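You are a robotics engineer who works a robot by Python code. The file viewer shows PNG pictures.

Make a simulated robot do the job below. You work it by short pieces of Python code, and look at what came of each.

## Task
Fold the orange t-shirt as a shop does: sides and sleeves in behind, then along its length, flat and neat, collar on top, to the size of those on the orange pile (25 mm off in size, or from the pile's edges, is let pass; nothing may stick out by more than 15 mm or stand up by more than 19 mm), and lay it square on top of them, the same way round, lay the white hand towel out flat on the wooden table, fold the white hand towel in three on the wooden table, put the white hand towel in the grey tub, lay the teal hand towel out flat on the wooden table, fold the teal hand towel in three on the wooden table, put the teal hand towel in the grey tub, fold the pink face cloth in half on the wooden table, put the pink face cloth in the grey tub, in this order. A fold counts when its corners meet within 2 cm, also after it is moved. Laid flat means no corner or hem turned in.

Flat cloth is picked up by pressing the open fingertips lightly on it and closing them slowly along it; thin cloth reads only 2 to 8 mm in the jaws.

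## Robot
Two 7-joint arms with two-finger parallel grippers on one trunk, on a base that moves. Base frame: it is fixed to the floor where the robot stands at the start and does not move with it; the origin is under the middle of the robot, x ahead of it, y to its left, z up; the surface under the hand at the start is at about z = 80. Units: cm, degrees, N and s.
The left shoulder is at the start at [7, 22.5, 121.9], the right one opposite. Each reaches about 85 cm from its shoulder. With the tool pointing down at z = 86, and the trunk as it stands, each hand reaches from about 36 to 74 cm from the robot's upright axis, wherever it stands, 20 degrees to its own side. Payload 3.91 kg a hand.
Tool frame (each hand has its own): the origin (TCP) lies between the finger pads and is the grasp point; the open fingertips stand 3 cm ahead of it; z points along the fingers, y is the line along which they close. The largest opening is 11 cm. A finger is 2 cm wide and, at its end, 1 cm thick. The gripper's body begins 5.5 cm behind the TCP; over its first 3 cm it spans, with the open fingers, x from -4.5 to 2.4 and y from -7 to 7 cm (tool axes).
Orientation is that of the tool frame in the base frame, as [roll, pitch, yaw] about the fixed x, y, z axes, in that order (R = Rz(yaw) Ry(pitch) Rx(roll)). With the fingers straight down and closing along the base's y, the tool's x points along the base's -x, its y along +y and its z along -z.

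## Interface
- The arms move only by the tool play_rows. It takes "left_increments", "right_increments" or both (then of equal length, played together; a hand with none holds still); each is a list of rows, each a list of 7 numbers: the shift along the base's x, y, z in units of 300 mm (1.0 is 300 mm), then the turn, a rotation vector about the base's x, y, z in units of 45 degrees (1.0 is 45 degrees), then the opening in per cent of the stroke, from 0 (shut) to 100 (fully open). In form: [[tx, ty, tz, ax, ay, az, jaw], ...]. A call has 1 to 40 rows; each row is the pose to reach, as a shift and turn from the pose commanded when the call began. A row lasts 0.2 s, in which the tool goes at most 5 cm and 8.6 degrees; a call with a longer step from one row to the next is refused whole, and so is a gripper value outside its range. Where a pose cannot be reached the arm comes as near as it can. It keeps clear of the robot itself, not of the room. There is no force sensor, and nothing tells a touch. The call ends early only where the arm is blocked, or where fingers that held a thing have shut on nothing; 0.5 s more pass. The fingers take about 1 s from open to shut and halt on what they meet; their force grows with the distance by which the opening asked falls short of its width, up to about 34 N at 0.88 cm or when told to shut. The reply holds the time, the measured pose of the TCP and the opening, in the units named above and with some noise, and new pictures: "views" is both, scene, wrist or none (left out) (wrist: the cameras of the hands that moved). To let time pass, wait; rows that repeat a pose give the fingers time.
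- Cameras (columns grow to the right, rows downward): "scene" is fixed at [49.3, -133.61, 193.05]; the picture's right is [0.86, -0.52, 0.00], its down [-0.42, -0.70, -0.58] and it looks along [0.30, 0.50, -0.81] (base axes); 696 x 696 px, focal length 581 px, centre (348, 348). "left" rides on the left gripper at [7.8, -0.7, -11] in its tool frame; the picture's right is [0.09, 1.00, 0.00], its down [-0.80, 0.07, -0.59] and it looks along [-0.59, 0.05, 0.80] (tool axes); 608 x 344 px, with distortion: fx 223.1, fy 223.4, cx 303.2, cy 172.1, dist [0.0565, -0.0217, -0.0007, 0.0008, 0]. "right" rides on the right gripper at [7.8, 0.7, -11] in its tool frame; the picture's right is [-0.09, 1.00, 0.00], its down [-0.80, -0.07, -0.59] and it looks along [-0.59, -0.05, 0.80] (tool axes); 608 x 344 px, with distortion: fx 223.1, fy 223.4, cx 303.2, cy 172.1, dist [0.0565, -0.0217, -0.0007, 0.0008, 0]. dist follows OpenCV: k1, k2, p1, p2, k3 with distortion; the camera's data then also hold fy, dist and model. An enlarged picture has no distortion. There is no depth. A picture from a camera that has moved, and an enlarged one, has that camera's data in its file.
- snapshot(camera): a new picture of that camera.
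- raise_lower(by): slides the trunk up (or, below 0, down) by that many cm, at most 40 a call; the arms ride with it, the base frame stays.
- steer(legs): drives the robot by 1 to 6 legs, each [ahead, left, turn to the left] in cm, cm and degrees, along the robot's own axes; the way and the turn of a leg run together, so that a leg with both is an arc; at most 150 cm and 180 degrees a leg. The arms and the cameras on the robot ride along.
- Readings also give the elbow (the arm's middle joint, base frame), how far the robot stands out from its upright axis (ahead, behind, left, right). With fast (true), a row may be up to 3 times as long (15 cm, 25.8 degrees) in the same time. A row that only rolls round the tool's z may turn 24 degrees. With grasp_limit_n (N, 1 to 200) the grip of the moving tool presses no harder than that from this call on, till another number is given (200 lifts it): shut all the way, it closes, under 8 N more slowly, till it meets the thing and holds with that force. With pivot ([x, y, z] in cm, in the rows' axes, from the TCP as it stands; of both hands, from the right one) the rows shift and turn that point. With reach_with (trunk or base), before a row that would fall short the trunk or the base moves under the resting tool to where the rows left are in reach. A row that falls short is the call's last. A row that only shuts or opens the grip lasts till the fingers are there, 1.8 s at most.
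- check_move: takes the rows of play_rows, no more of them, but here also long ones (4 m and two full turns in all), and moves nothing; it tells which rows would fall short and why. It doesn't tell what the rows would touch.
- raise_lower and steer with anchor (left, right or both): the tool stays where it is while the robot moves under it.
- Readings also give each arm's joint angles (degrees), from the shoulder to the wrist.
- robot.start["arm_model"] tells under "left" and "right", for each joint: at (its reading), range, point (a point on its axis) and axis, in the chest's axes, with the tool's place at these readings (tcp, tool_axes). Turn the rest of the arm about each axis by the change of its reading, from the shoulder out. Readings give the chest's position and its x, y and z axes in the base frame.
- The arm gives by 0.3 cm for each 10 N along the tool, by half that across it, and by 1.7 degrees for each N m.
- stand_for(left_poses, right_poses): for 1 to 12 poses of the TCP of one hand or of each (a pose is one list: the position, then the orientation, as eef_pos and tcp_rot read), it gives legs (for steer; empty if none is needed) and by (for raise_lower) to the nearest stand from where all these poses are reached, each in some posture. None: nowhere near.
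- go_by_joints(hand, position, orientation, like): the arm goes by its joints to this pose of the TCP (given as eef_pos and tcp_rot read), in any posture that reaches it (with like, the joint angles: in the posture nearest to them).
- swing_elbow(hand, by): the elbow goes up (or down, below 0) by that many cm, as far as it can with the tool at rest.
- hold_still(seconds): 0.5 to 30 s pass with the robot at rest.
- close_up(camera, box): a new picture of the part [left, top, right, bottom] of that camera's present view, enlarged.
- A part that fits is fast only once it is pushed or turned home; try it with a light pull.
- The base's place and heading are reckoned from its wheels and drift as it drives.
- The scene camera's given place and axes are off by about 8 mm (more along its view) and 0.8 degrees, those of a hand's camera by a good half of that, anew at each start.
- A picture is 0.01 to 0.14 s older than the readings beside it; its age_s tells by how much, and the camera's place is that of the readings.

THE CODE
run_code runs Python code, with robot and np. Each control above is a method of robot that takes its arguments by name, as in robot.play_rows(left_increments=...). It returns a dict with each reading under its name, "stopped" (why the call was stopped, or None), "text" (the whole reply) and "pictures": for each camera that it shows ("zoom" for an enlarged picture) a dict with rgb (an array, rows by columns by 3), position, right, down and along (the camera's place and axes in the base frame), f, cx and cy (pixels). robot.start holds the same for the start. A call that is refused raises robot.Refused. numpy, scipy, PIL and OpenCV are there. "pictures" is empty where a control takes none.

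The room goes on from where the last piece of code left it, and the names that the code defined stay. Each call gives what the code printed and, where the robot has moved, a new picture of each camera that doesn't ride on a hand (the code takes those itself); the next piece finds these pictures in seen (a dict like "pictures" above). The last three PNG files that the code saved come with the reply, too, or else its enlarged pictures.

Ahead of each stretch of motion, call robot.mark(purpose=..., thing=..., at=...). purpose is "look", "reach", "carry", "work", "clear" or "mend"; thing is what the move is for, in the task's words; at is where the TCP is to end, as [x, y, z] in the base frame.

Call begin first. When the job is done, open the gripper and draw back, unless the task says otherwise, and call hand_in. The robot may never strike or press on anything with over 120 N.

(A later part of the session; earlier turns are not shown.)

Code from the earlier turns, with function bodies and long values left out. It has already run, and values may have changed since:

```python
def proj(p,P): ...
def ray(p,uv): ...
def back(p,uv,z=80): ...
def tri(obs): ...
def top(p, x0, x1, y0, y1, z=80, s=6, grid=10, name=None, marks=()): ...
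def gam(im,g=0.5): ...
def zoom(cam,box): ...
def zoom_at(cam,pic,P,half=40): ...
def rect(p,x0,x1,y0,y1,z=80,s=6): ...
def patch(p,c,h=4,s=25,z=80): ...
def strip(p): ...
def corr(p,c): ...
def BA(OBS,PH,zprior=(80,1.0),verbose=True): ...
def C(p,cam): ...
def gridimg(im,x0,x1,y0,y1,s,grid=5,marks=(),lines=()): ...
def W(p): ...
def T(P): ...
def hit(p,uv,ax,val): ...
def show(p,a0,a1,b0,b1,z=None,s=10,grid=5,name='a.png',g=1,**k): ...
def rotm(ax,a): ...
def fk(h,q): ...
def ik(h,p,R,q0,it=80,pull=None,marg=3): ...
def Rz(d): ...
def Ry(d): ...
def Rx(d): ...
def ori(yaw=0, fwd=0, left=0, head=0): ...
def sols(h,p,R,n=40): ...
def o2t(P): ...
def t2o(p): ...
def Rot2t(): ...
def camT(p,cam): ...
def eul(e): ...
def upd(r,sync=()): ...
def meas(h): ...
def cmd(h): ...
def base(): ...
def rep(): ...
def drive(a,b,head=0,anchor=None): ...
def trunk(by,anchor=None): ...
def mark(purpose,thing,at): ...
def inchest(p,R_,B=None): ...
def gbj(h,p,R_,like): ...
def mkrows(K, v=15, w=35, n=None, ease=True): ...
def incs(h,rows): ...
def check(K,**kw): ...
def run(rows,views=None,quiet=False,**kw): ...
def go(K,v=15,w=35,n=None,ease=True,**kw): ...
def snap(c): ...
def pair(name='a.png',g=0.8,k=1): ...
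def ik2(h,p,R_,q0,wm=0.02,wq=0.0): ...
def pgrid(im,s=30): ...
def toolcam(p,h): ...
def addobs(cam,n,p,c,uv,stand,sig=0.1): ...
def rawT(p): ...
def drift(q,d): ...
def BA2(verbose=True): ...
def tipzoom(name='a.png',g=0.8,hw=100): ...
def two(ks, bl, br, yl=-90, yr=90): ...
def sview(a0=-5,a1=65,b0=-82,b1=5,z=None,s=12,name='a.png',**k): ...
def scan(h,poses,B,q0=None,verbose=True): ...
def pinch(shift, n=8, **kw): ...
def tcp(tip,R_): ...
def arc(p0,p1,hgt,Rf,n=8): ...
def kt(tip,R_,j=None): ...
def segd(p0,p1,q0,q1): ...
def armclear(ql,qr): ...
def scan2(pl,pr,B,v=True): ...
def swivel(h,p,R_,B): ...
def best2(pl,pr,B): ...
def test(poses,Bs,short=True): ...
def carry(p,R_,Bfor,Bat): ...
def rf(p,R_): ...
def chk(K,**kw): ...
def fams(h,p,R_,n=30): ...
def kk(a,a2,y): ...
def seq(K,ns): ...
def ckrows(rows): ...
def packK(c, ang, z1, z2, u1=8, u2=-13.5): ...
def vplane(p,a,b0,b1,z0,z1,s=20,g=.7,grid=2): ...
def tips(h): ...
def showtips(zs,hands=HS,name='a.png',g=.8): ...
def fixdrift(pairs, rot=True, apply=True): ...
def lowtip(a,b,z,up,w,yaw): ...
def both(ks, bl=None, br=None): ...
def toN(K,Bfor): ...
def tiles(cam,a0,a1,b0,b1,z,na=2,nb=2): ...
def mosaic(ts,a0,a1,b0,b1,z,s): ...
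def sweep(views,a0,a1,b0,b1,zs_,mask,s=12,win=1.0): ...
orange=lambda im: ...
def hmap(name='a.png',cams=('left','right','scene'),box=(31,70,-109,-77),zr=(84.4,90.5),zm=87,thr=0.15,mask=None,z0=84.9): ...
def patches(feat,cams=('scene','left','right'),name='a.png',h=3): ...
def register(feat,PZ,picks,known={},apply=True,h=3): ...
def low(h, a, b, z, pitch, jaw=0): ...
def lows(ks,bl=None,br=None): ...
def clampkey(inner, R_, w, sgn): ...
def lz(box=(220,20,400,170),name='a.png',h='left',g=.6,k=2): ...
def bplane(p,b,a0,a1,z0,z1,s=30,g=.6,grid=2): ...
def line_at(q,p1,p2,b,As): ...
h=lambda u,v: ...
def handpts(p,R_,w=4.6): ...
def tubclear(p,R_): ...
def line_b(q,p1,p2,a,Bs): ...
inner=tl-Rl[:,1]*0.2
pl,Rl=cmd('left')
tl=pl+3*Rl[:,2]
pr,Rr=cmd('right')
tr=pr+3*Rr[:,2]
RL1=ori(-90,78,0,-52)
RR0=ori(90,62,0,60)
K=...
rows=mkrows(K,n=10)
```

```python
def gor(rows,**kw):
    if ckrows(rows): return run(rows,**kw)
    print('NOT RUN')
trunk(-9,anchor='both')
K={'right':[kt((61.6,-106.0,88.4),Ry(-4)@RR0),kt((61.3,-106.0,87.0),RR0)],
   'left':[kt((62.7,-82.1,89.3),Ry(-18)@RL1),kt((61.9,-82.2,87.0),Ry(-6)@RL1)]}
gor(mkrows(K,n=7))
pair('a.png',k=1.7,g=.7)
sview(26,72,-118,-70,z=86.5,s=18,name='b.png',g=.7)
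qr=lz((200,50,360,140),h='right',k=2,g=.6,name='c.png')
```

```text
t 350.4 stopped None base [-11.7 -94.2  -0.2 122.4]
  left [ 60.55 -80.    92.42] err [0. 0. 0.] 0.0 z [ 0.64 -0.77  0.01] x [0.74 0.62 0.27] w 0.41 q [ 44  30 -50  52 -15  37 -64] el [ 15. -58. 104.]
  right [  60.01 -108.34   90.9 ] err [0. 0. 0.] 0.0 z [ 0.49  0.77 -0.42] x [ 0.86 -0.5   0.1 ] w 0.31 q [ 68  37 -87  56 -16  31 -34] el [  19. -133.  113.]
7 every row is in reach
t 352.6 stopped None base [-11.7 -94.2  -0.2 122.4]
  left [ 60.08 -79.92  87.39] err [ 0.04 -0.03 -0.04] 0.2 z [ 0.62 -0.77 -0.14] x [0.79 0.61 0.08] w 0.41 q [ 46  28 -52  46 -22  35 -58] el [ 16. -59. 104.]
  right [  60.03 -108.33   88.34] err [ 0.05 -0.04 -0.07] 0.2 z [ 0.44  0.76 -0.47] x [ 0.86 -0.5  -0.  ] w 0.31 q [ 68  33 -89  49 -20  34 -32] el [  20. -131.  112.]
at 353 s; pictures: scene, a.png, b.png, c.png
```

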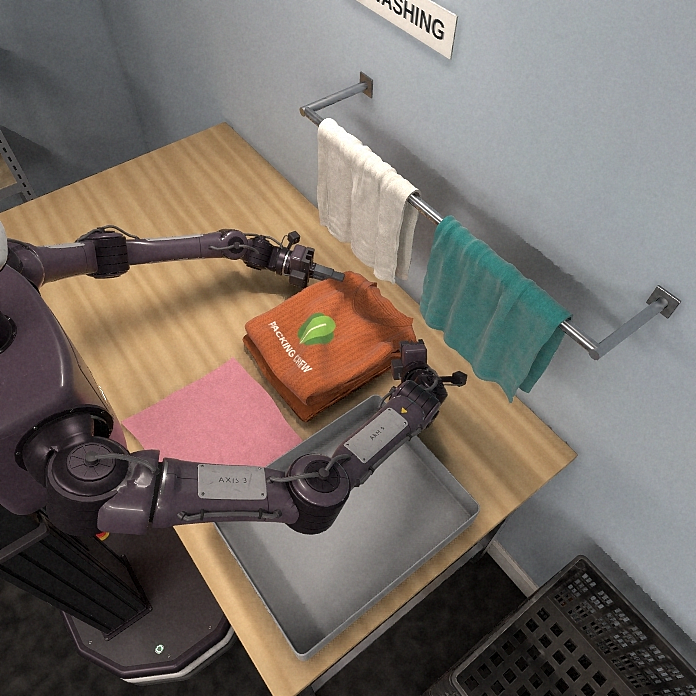

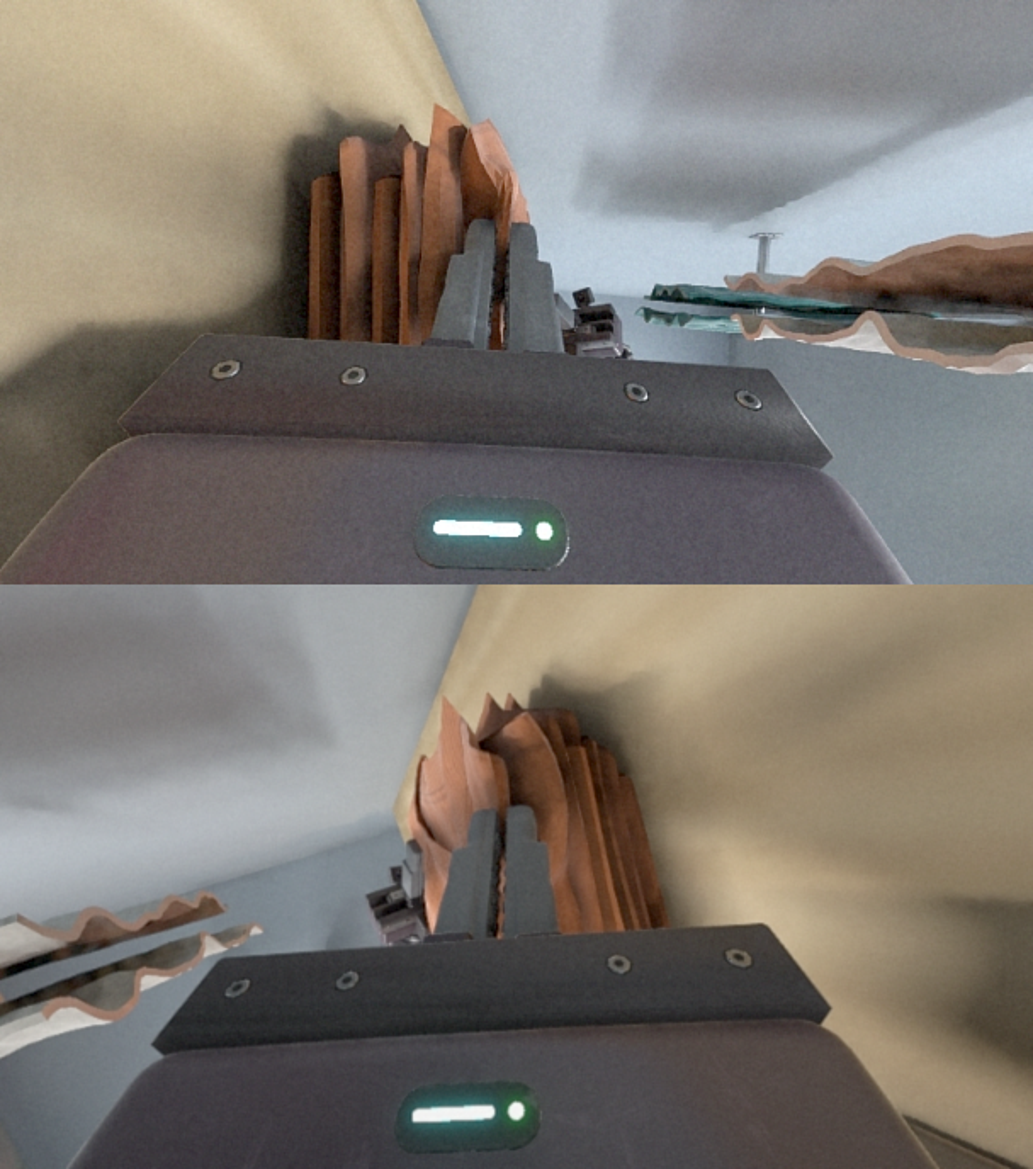

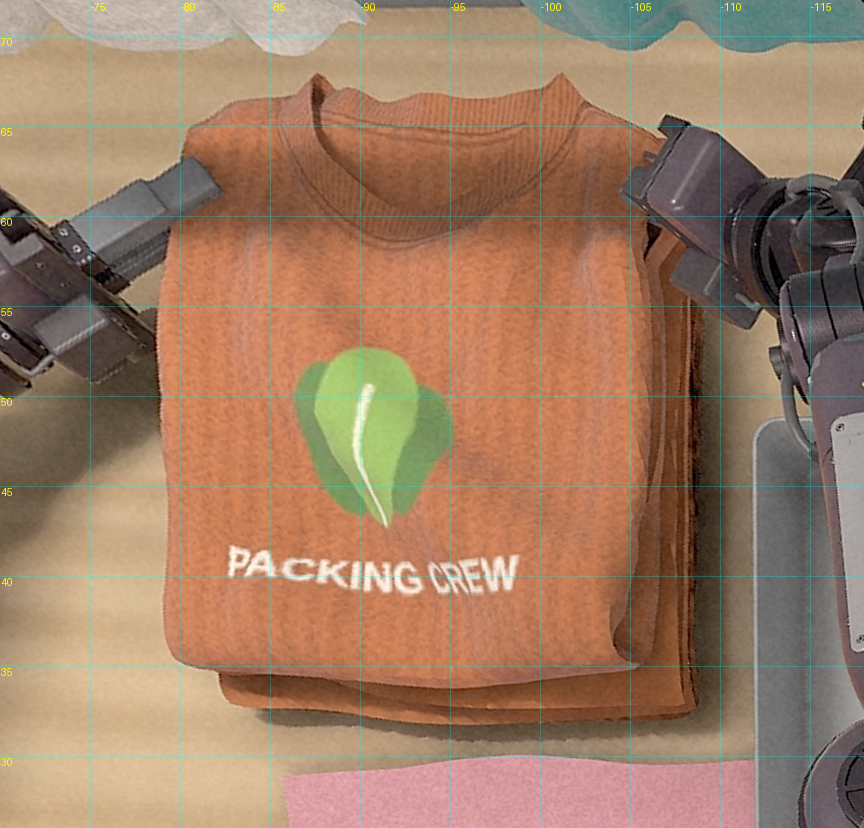

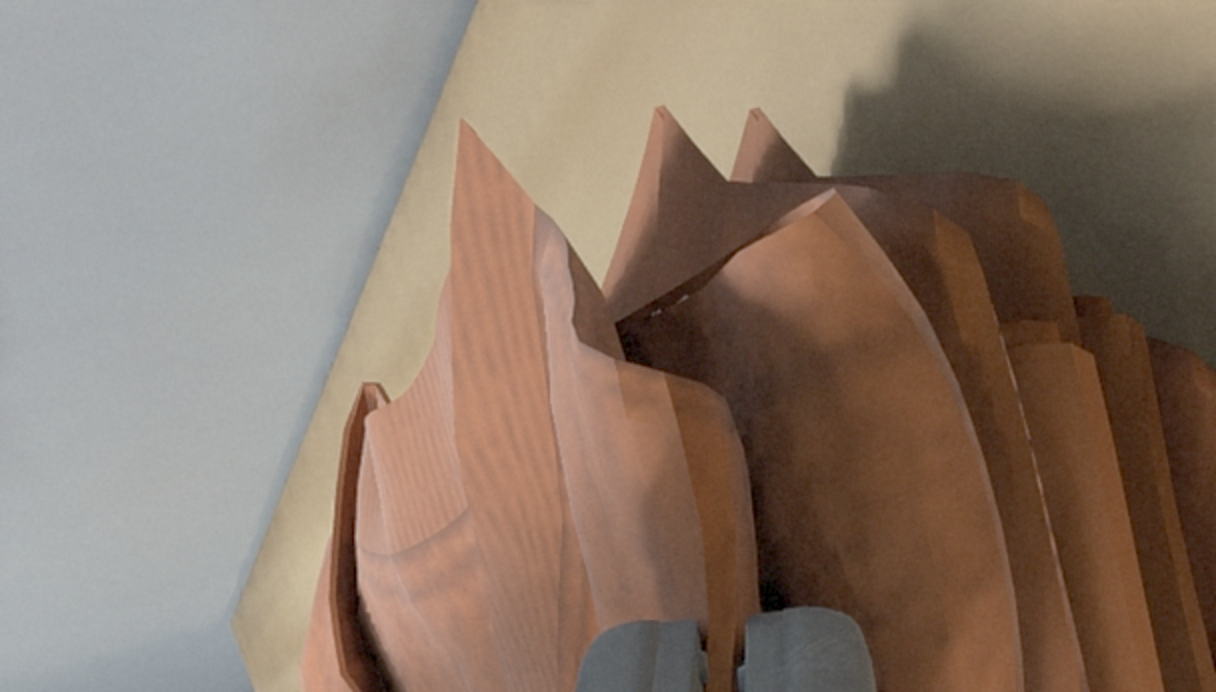

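```python
pl,Rl=cmd('left');tl=pl+3*Rl[:,2];pr,Rr=cmd('right');tr=pr+3*Rr[:,2]
mark('clear','orange t-shirt',(42,-79,101))
K={'left':[kt(tl+Rl[:,1]*0.8,Rl,22),kt(tl+Rl[:,1]*0.8+[-1.0,4.2,0.1],Rl,24)],'right':[kt(tr-Rr[:,1]*0.8,Rr,22),kt(tr-Rr[:,1]*0.8+[-0.3,-2.3,0.3],Rr,24)]}
r1=seq(K,[3,4]);print([tubclear(*r[:2])[0] for r in r1['right']])
gor(r1,quiet=True)
K={'left':[kt((57,-75.5,91),ori(-90,70,0,-45),30),kt((50,-76,96),ori(-90,48,0,-20),45),kt((44,-78,98),ori(-90,28),58)],
   'right':[kt((58,-108.5,92.5),ori(90,58,0,52),30),kt((51,-108,97),ori(90,44,0,24),45),kt((44,-106,98),ori(90,28),58)]}
rows=mkrows(K,v=15,w=36);print([tubclear(*r[:2]) for r in rows['right']]);gor(rows)
sview(26,72,-112,-74,z=87,s=18,name='a.png',g=0.8);pair('b.png',k=1.5)
V,Hh,cf=hmap('c.png')
```

```text
[3.2, 3.3, 3.4, 3.3, 3.2, 3.1, 3.1]
7 every row is in reach
[(2.4, 100.4), (0.9, 100.8), (1.0, 100.4), (2.8, 0), (4.6, 0), (6.0, 0), (7.3, 0), (8.4, 0), (9.5, 0), (10.6, 0), (11.9, 0), (12.8, 0), (13.2, 0)]
13 every row is in reach
t 358.5 stopped None base [-11.7 -94.2  -0.2 122.3]
  left [ 42.65 -78.07 100.54] err [ 0.06 -0.07 -0.11] 0.4 z [ 0.47 -0.01 -0.88] x [ 0.    1.   -0.01] w 6.32 q [ 86  45 -80 108 -84 -25  60] el [ 18. -52. 121.]
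  right [  42.65 -106.    100.58] err [ 0.06 -0.   -0.07] 0.3 z [ 0.47 -0.   -0.88] x [ 0.   -1.    0.01] w 6.29 q [ 92  37 -87 106 -83 -24  67] el [  20. -133.  123.]
at 358 s; pictures: scene, a.png, b.png, c.png
```

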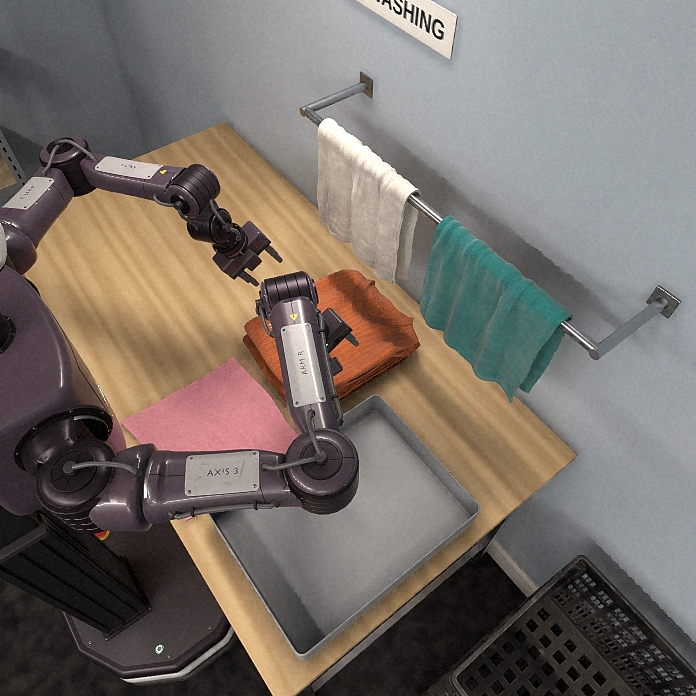

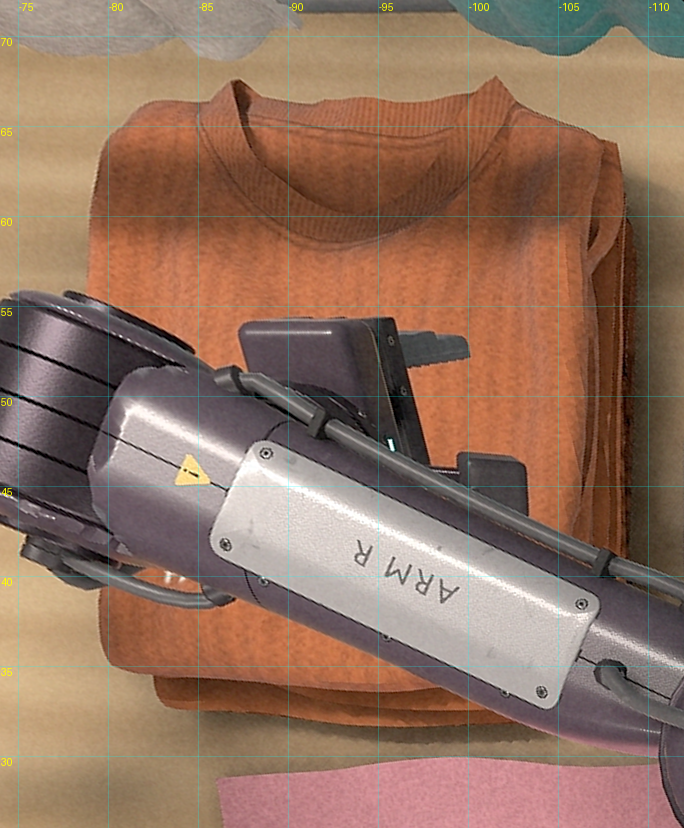

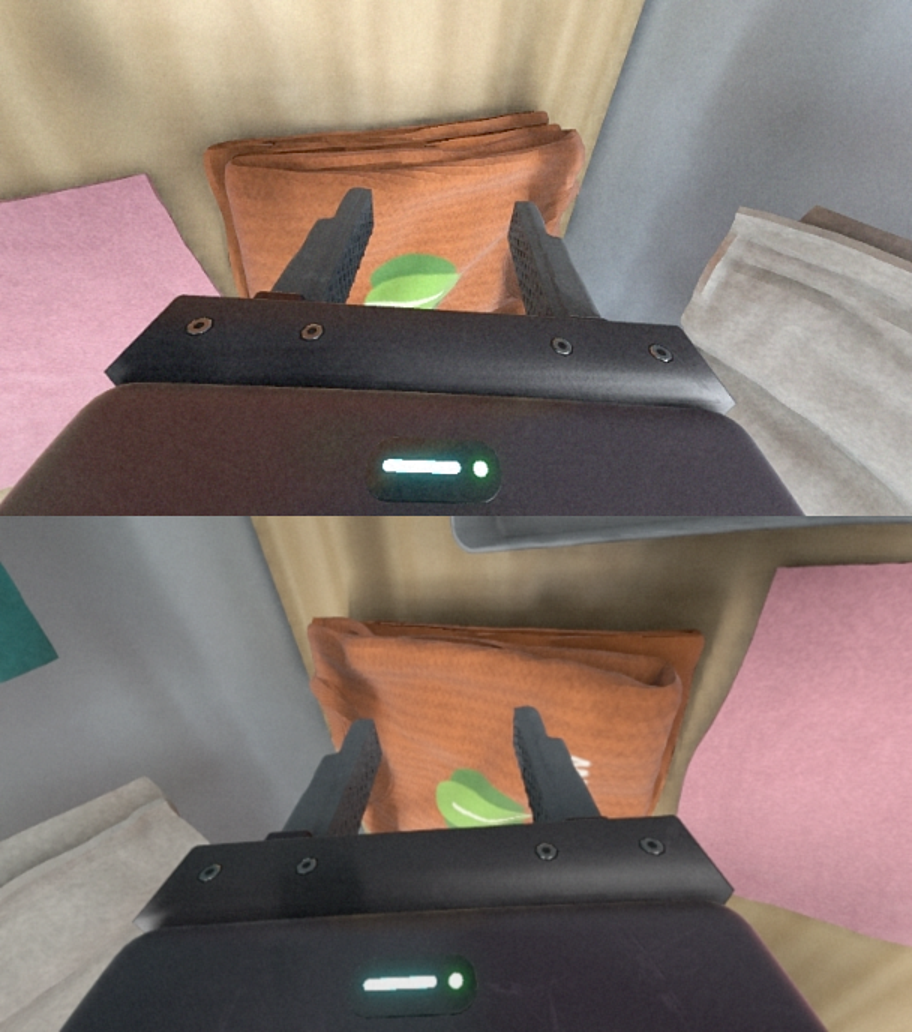

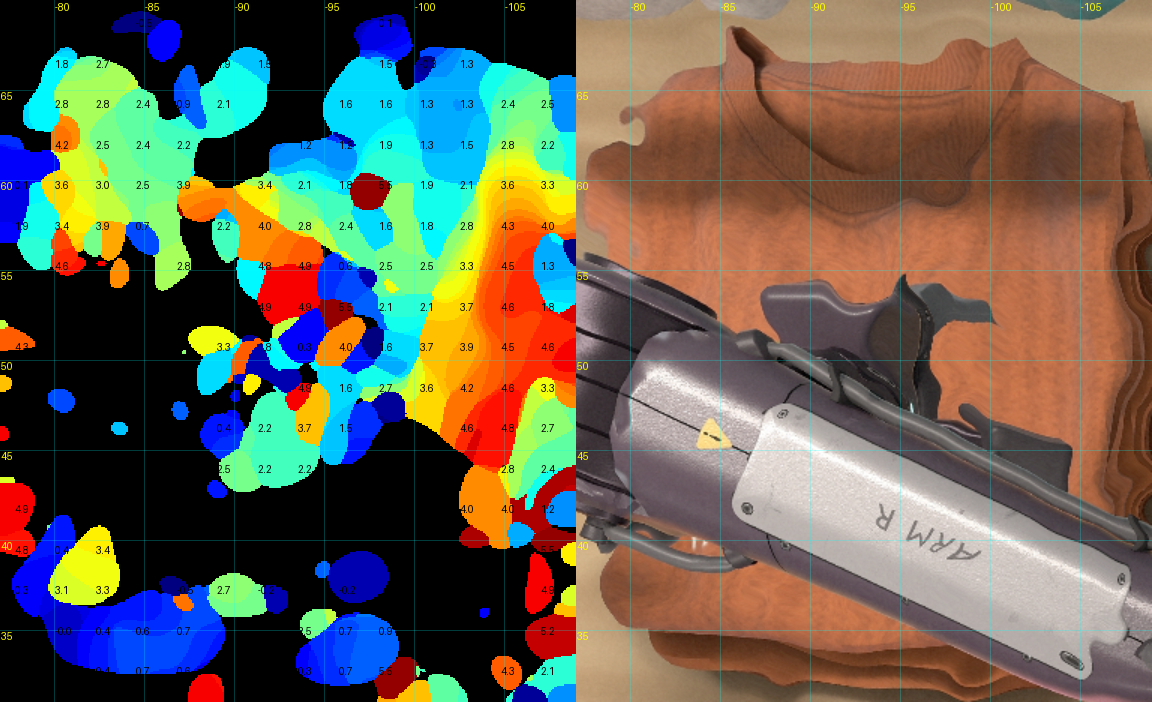

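```python
mark('mend','orange t-shirt',(42.6,-106,100.6))
trunk(14,anchor='both')
sview(26,72,-112,-74,z=87,s=18,name='a.png',g=0.8)
V,Hh,cf=hmap('c.png')
```

```text
t 361.2 stopped None base [-11.7 -94.2  -0.2 136.1]
  left [ 42.64 -78.1  100.54] err [0. 0. 0.] 0.0 z [ 0.47 -0.01 -0.88] x [ 0.  1. -0.] w 6.32 q [ 73  44 -90 102 -61 -37  48] el [ 17. -52. 129.]
  right [  42.63 -105.97  100.46] err [0. 0. 0.] 0.0 z [ 0.47 -0.   -0.88] x [ 0.   -1.    0.01] w 6.29 q [ 78  36 -97 100 -63 -36  56] el [  20. -133.  131.]
at 361 s; pictures: scene, a.png, c.png
```

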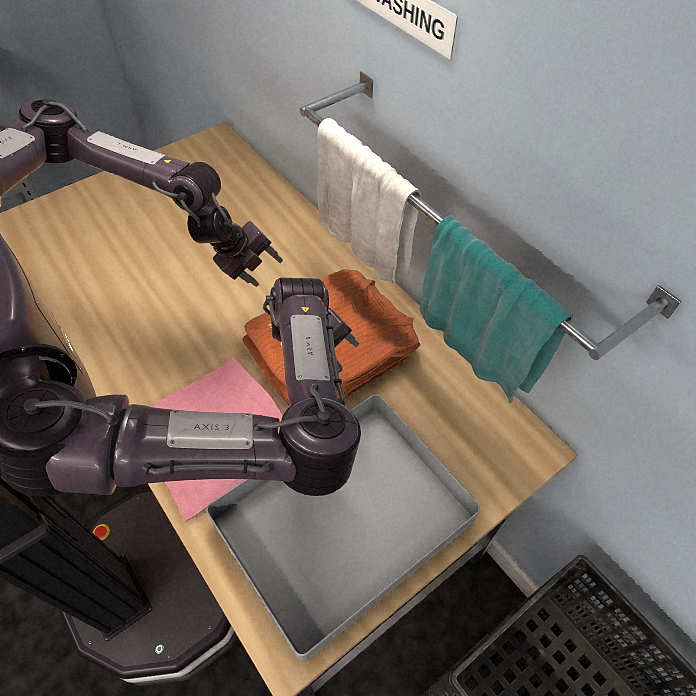

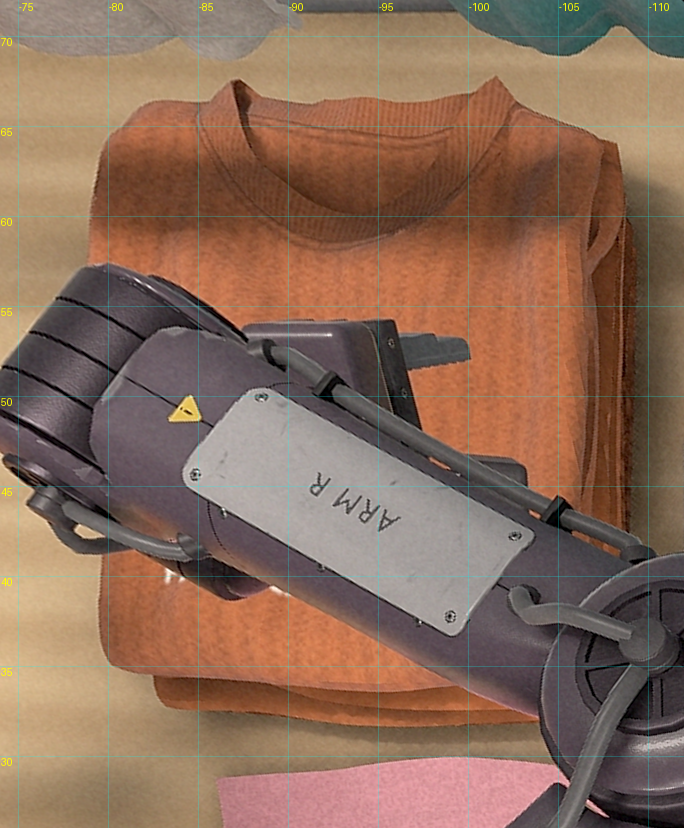

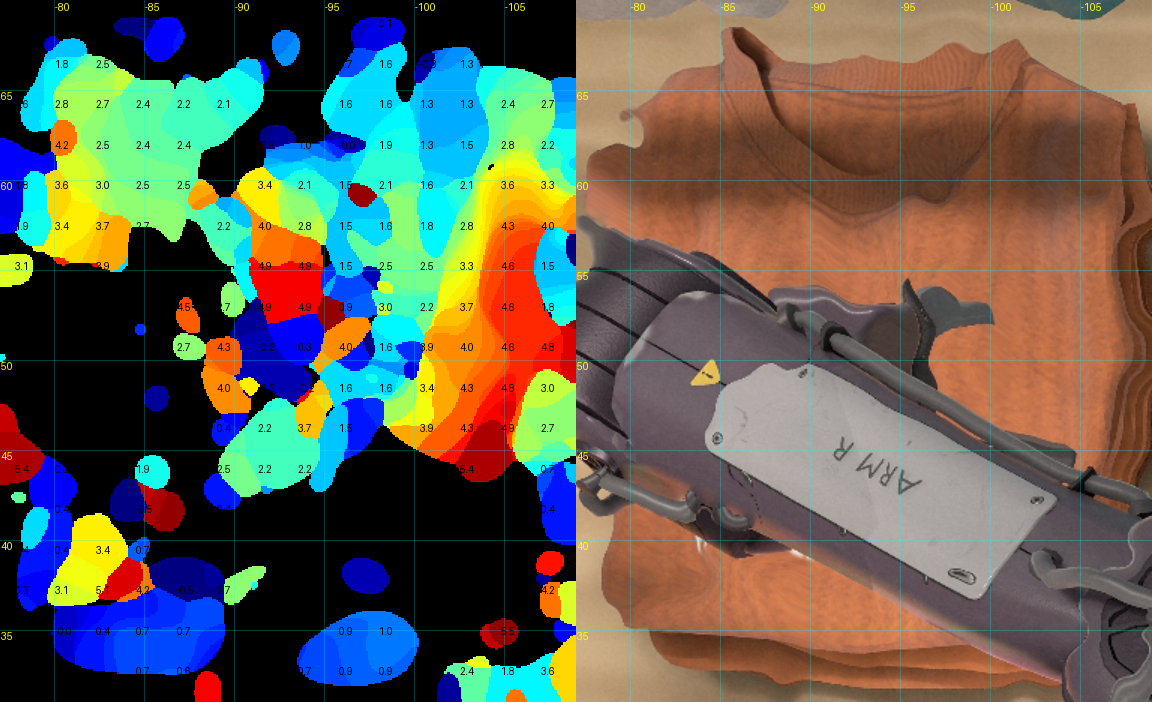

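```python
for hh in ('right','left'):
    r=robot.swing_elbow(hand=hh,by=-24);upd(r,[hh])
rep()
sview(26,72,-112,-74,z=87,s=18,name='a.png',g=0.8)
V,Hh,cf=hmap('c.png',zr=(84.4,91.5))
qr=lz((180,40,480,210),h='right',k=2,g=.8,name='b.png')
```

```text
t 366.5 stopped None base [-11.7 -94.2  -0.2 136.4]
  left [ 42.67 -78.08 100.58] err [0. 0. 0.] 0.0 z [ 0.47 -0.01 -0.88] x [ 0.  1. -0.] w 6.32 q [ 12  10  -8 102 -55 -81 -25] el [  3. -67. 108.]
  right [  42.66 -105.96  100.54] err [ 0.02 -0.02  0.02] 0.1 z [ 0.47 -0.01 -0.88] x [-0.   -1.    0.01] w 6.29 q [ 14  10 -17 101 -48 -83 -24] el [   5. -121.  108.]
at 366 s; pictures: scene, a.png, c.png, b.png
```

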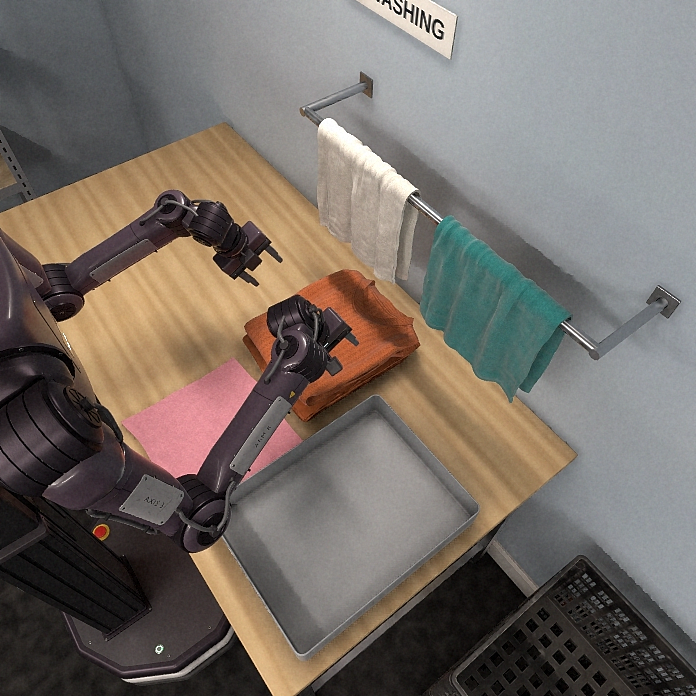

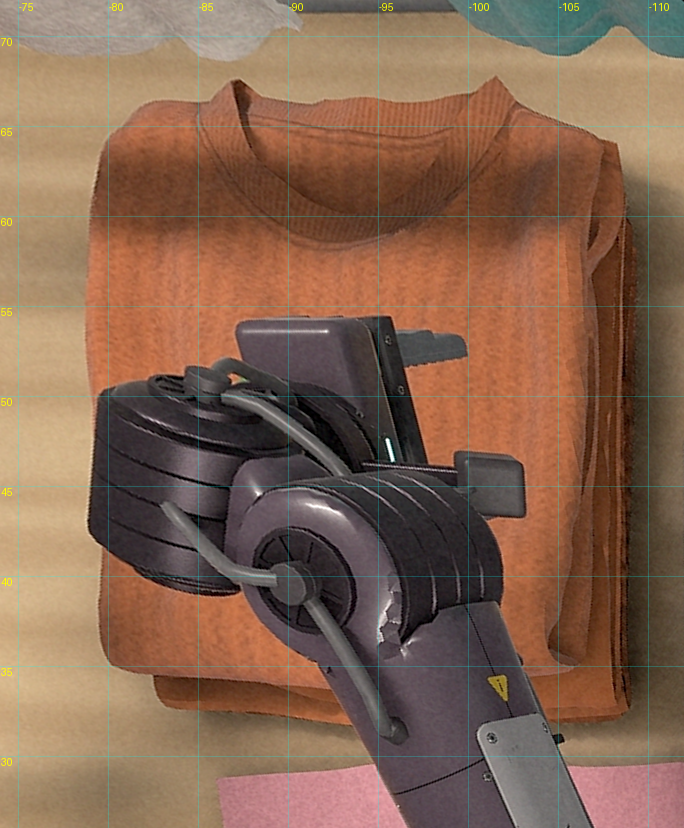

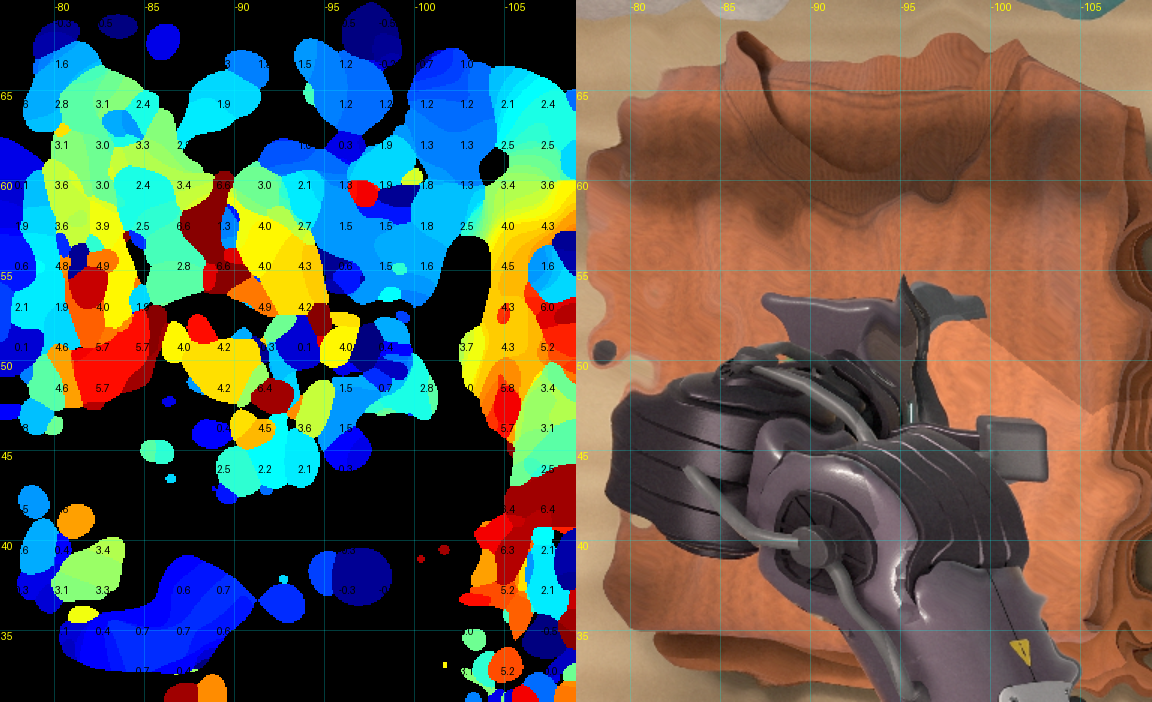

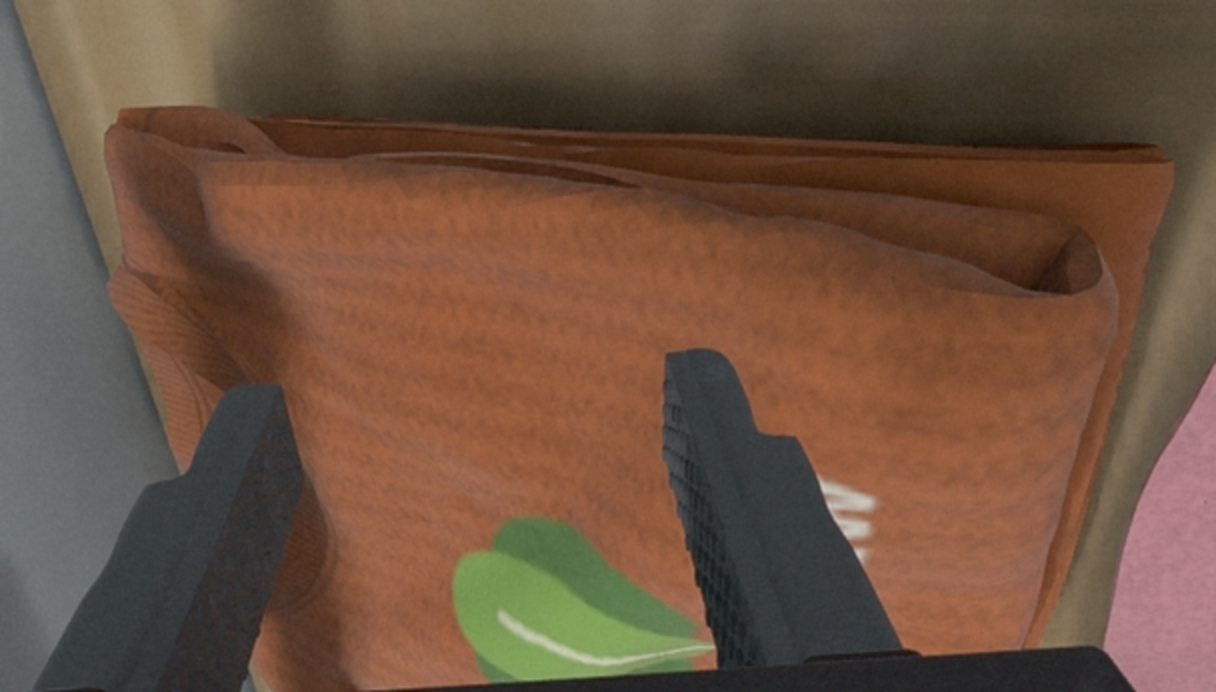

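```python
RfL=ori(-90,62,0,-4);RfR=ori(90,62,0,4)
mark('mend','orange t-shirt',(29,-102.5,91))
K={'left':[kt((37,-81.5,95.5),ori(-90,48),58),clampkey((30.8,-83,87.2),RfL,6,1)],'right':[kt((37,-103.5,96),ori(90,48),62),clampkey((30.8,-102.5,87.2),RfR,7,-1)]}
rows=mkrows(K,v=15,w=36);print([tubclear(*r[:2])[0] for r in rows['right']]);gor(rows)
sview(26,72,-112,-74,z=87,s=18,name='a.png',g=0.8)
ql=lz((160,20,460,190),h='left',k=2,g=.6,name='b.png');qr=lz((140,20,440,190),h='right',k=2,g=.7,name='c.png')
```

```text
[13.0, 12.3, 11.2, 10.1, 8.9, 7.8, 5.3, 4.2]
8 every row is in reach
t 368.9 stopped None base [-11.7 -94.2  -0.2 136.3]
  left [ 29.58 -82.92  91.3 ] err [ 0.01 -0.    0.04] 0.2 z [ 0.88 -0.06 -0.47] x [0.07 1.   0.  ] w 6.05 q [  25   40 -102  104   69  -41  -53] el [  5. -54. 114.]
  right [  29.85 -102.66   91.74] err [ 0.05 -0.09  0.04] 0.3 z [ 0.88  0.07 -0.47] x [ 0.07 -1.   -0.  ] w 6.9 q [  44   31 -125  102   79  -55  -46] el [  13. -131.  116.]
at 369 s; pictures: scene, a.png, b.png, c.png
```

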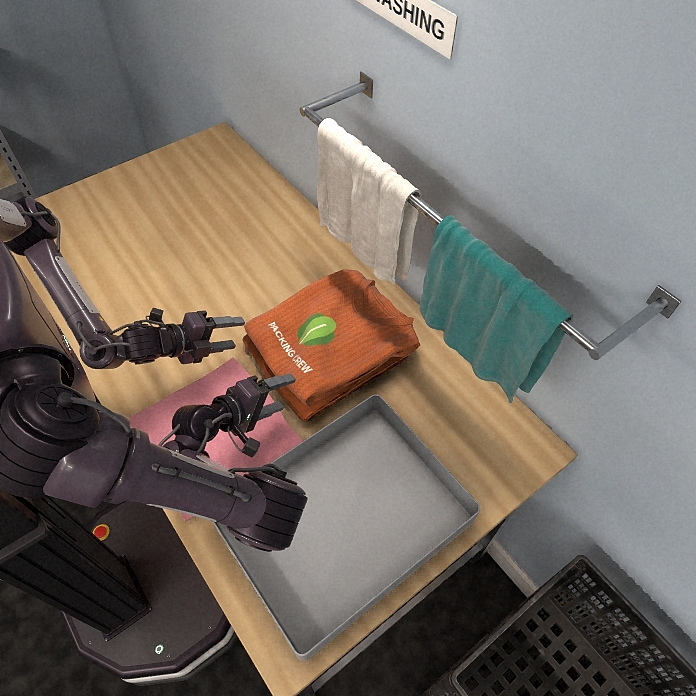

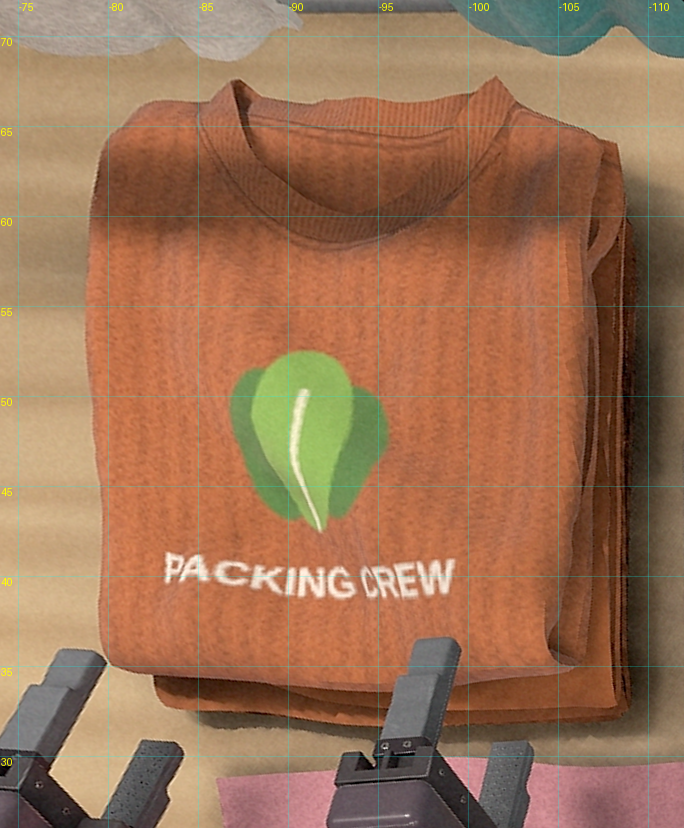

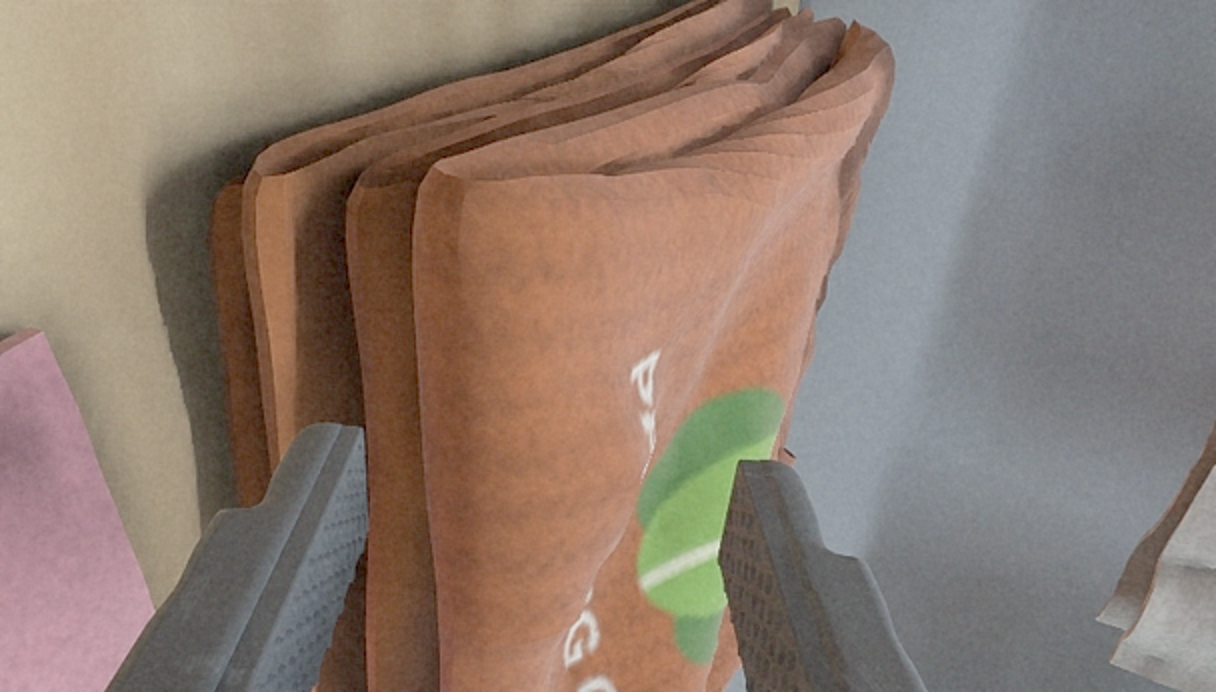

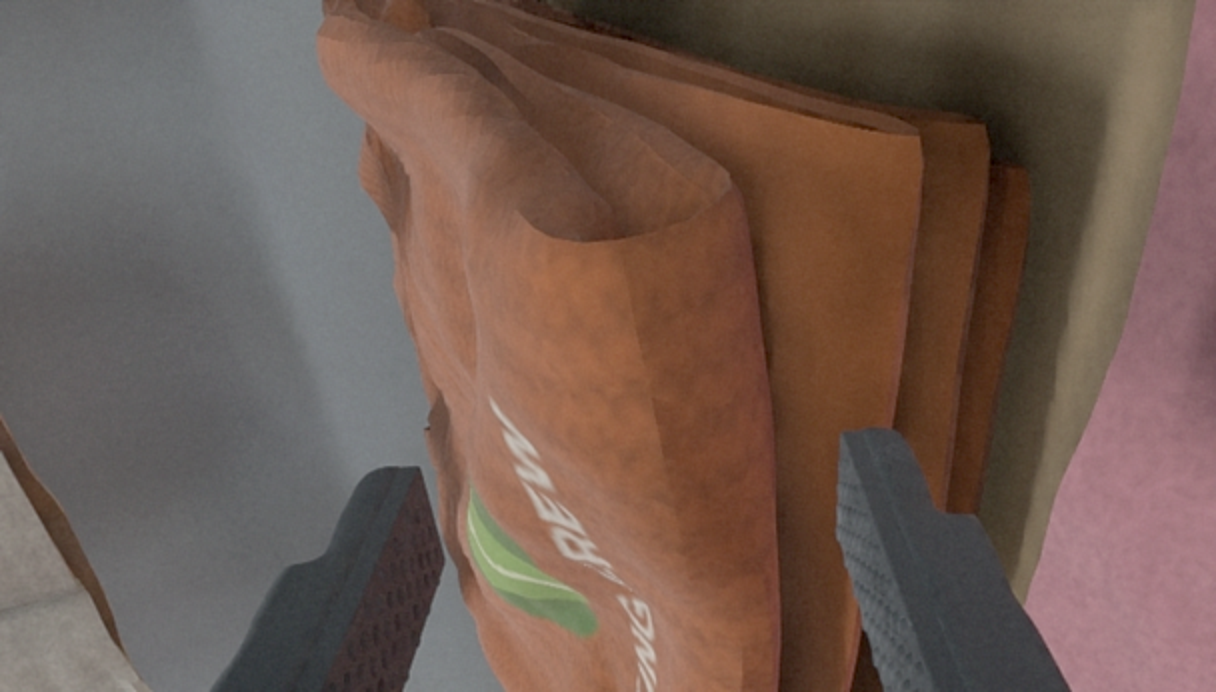

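```python
print('L pack',line_at(ql,h(420,350),h(437,560),-83,[34,35,36,37,38]))
print('L pile',line_at(ql,h(352,300),h(366,480),-83,[33,34,35]))
print('L top',line_at(ql,h(680,290),h(640,480),-83,[37,39,41,43]))
print('R pack',line_at(qr,h(757,290),h(777,470),-102.5,[34,35,36,37,38]))
print('R pile',line_at(qr,h(915,250),h(897,420),-102.5,[32,33,34]))
print('R top',line_at(qr,h(470,250),h(480,370),-102.5,[37,39,41,43]))
```

```text
L pack [(34, 86.11), (35, 85.35), (36, 84.59), (37, 83.82), (38, 83.06)]
L pile [(33, 85.36), (34, 84.52), (35, 83.68)]
L top [(37, 89.82), (39, 89.15), (41, 88.47), (43, 87.79)]
R pack [(34, 86.43), (35, 85.84), (36, 85.25), (37, 84.65), (38, 84.06)]
R pile [(32, 84.96), (33, 84.05), (34, 83.13)]
R top [(37, 91.27), (39, 90.62), (41, 89.97), (43, 89.33)]
at 369 s; pictures: none, as the robot has not moved
```

```python
RfR=ori(90,69,0,4)
mark('mend','orange t-shirt',(36,-102.5,87.5))
K={'right':[clampkey((34.3,-102.5,86.15),ori(90,65,0,4),7,-1),clampkey((35.8,-102.4,85.35),ori(90,67,0,4),7,-1),clampkey((38.2,-102.3,85.3),RfR,7,-1)]}
rows=mkrows(K,v=7);print([tubclear(*r[:2])[0] for r in rows['right']]);gor(rows,quiet=True)
qr=lz((140,20,440,190),h='right',k=2,g=.7,name='c.png')
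```

```text
[4.1, 3.8, 3.2, 2.5, 1.7, 1.5, 1.4, 1.3]
8 every row is in reach
at 371 s; pictures: scene, c.png
```

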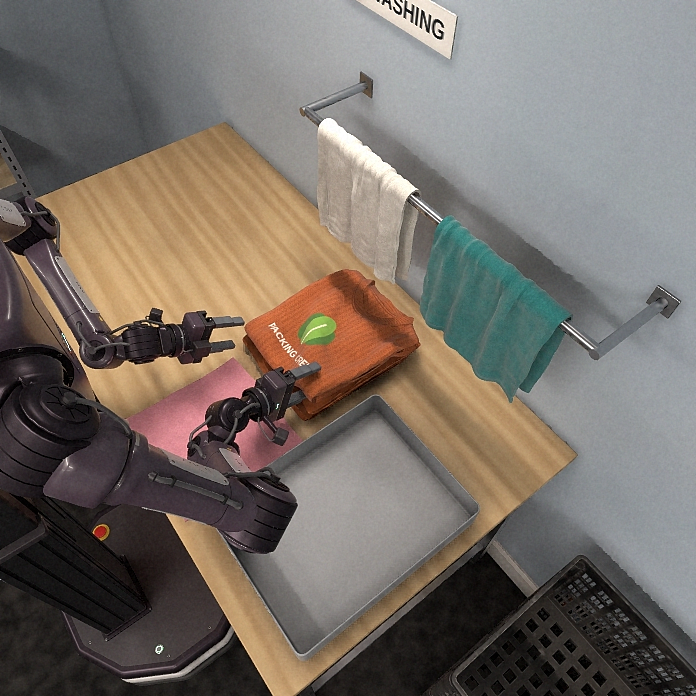

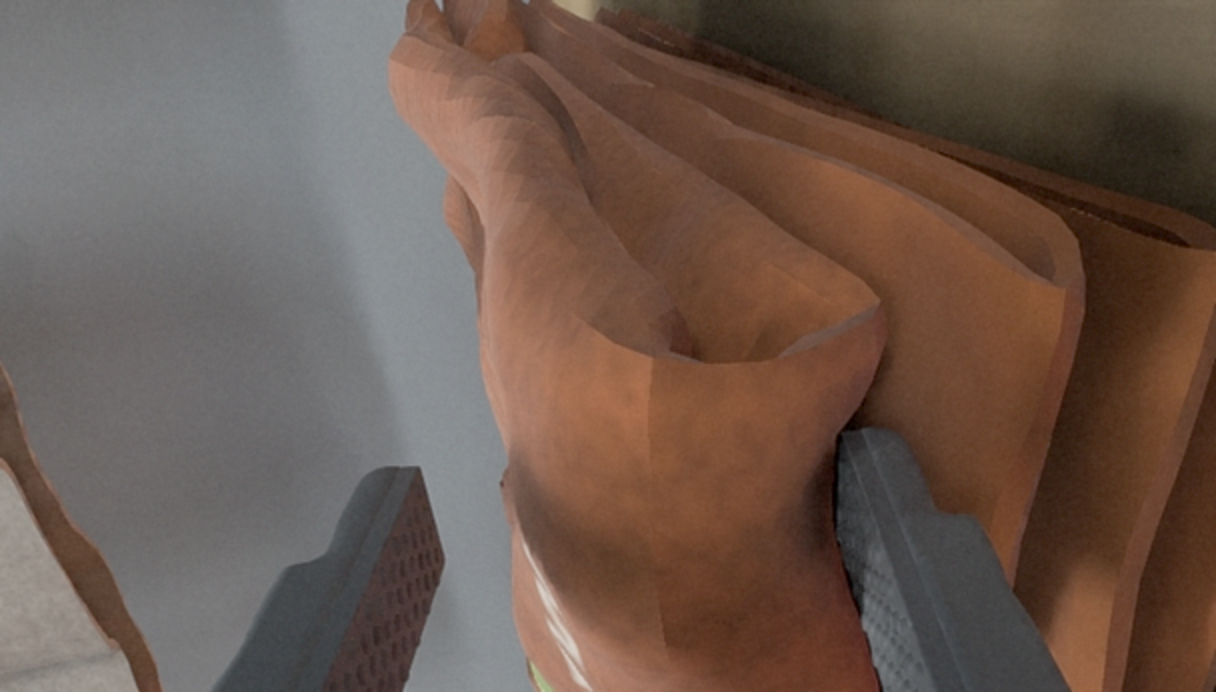

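```python
RfR=ori(90,69,0,-5)
inner=np.array([38.3,-102.3,85.5])
K={'right':[clampkey(inner,RfR,5.5,-1),clampkey(inner+[0,0,0.2],RfR,0.8,-1),(None,None,0)]}
rows=seq(K,[2,5,1]);print([tubclear(*r[:2])[0] for r in rows['right']]);gor(rows)
qr=lz((140,20,440,190),h='right',k=2,g=.7,name='c.png')
sview(26,72,-112,-74,z=87,s=18,name='a.png',g=0.8)
```

```text
[1.9, 2.6, 2.6, 2.6, 2.6, 2.6, 2.7, 2.7]
8 every row is in reach
t 374.1 stopped None base [-11.7 -94.2  -0.2 136.4]
  left [ 29.5  -82.89  91.32] err [-0.06  0.03  0.06] 0.1 z [ 0.88 -0.06 -0.47] x [ 0.07  1.   -0.  ] w 6.05 q [  25   40 -102  104   69  -41  -53] el [  5. -54. 114.]
  right [  35.62 -102.07   87.13] err [-0.04 -0.   -0.02] 0.4 z [ 0.93 -0.08 -0.35] x [-0.08 -1.   -0.  ] w 0.92 q [  34   20 -112   76   75  -50  -39] el [  11. -125.  112.]
at 375 s; pictures: scene, c.png, a.png
```

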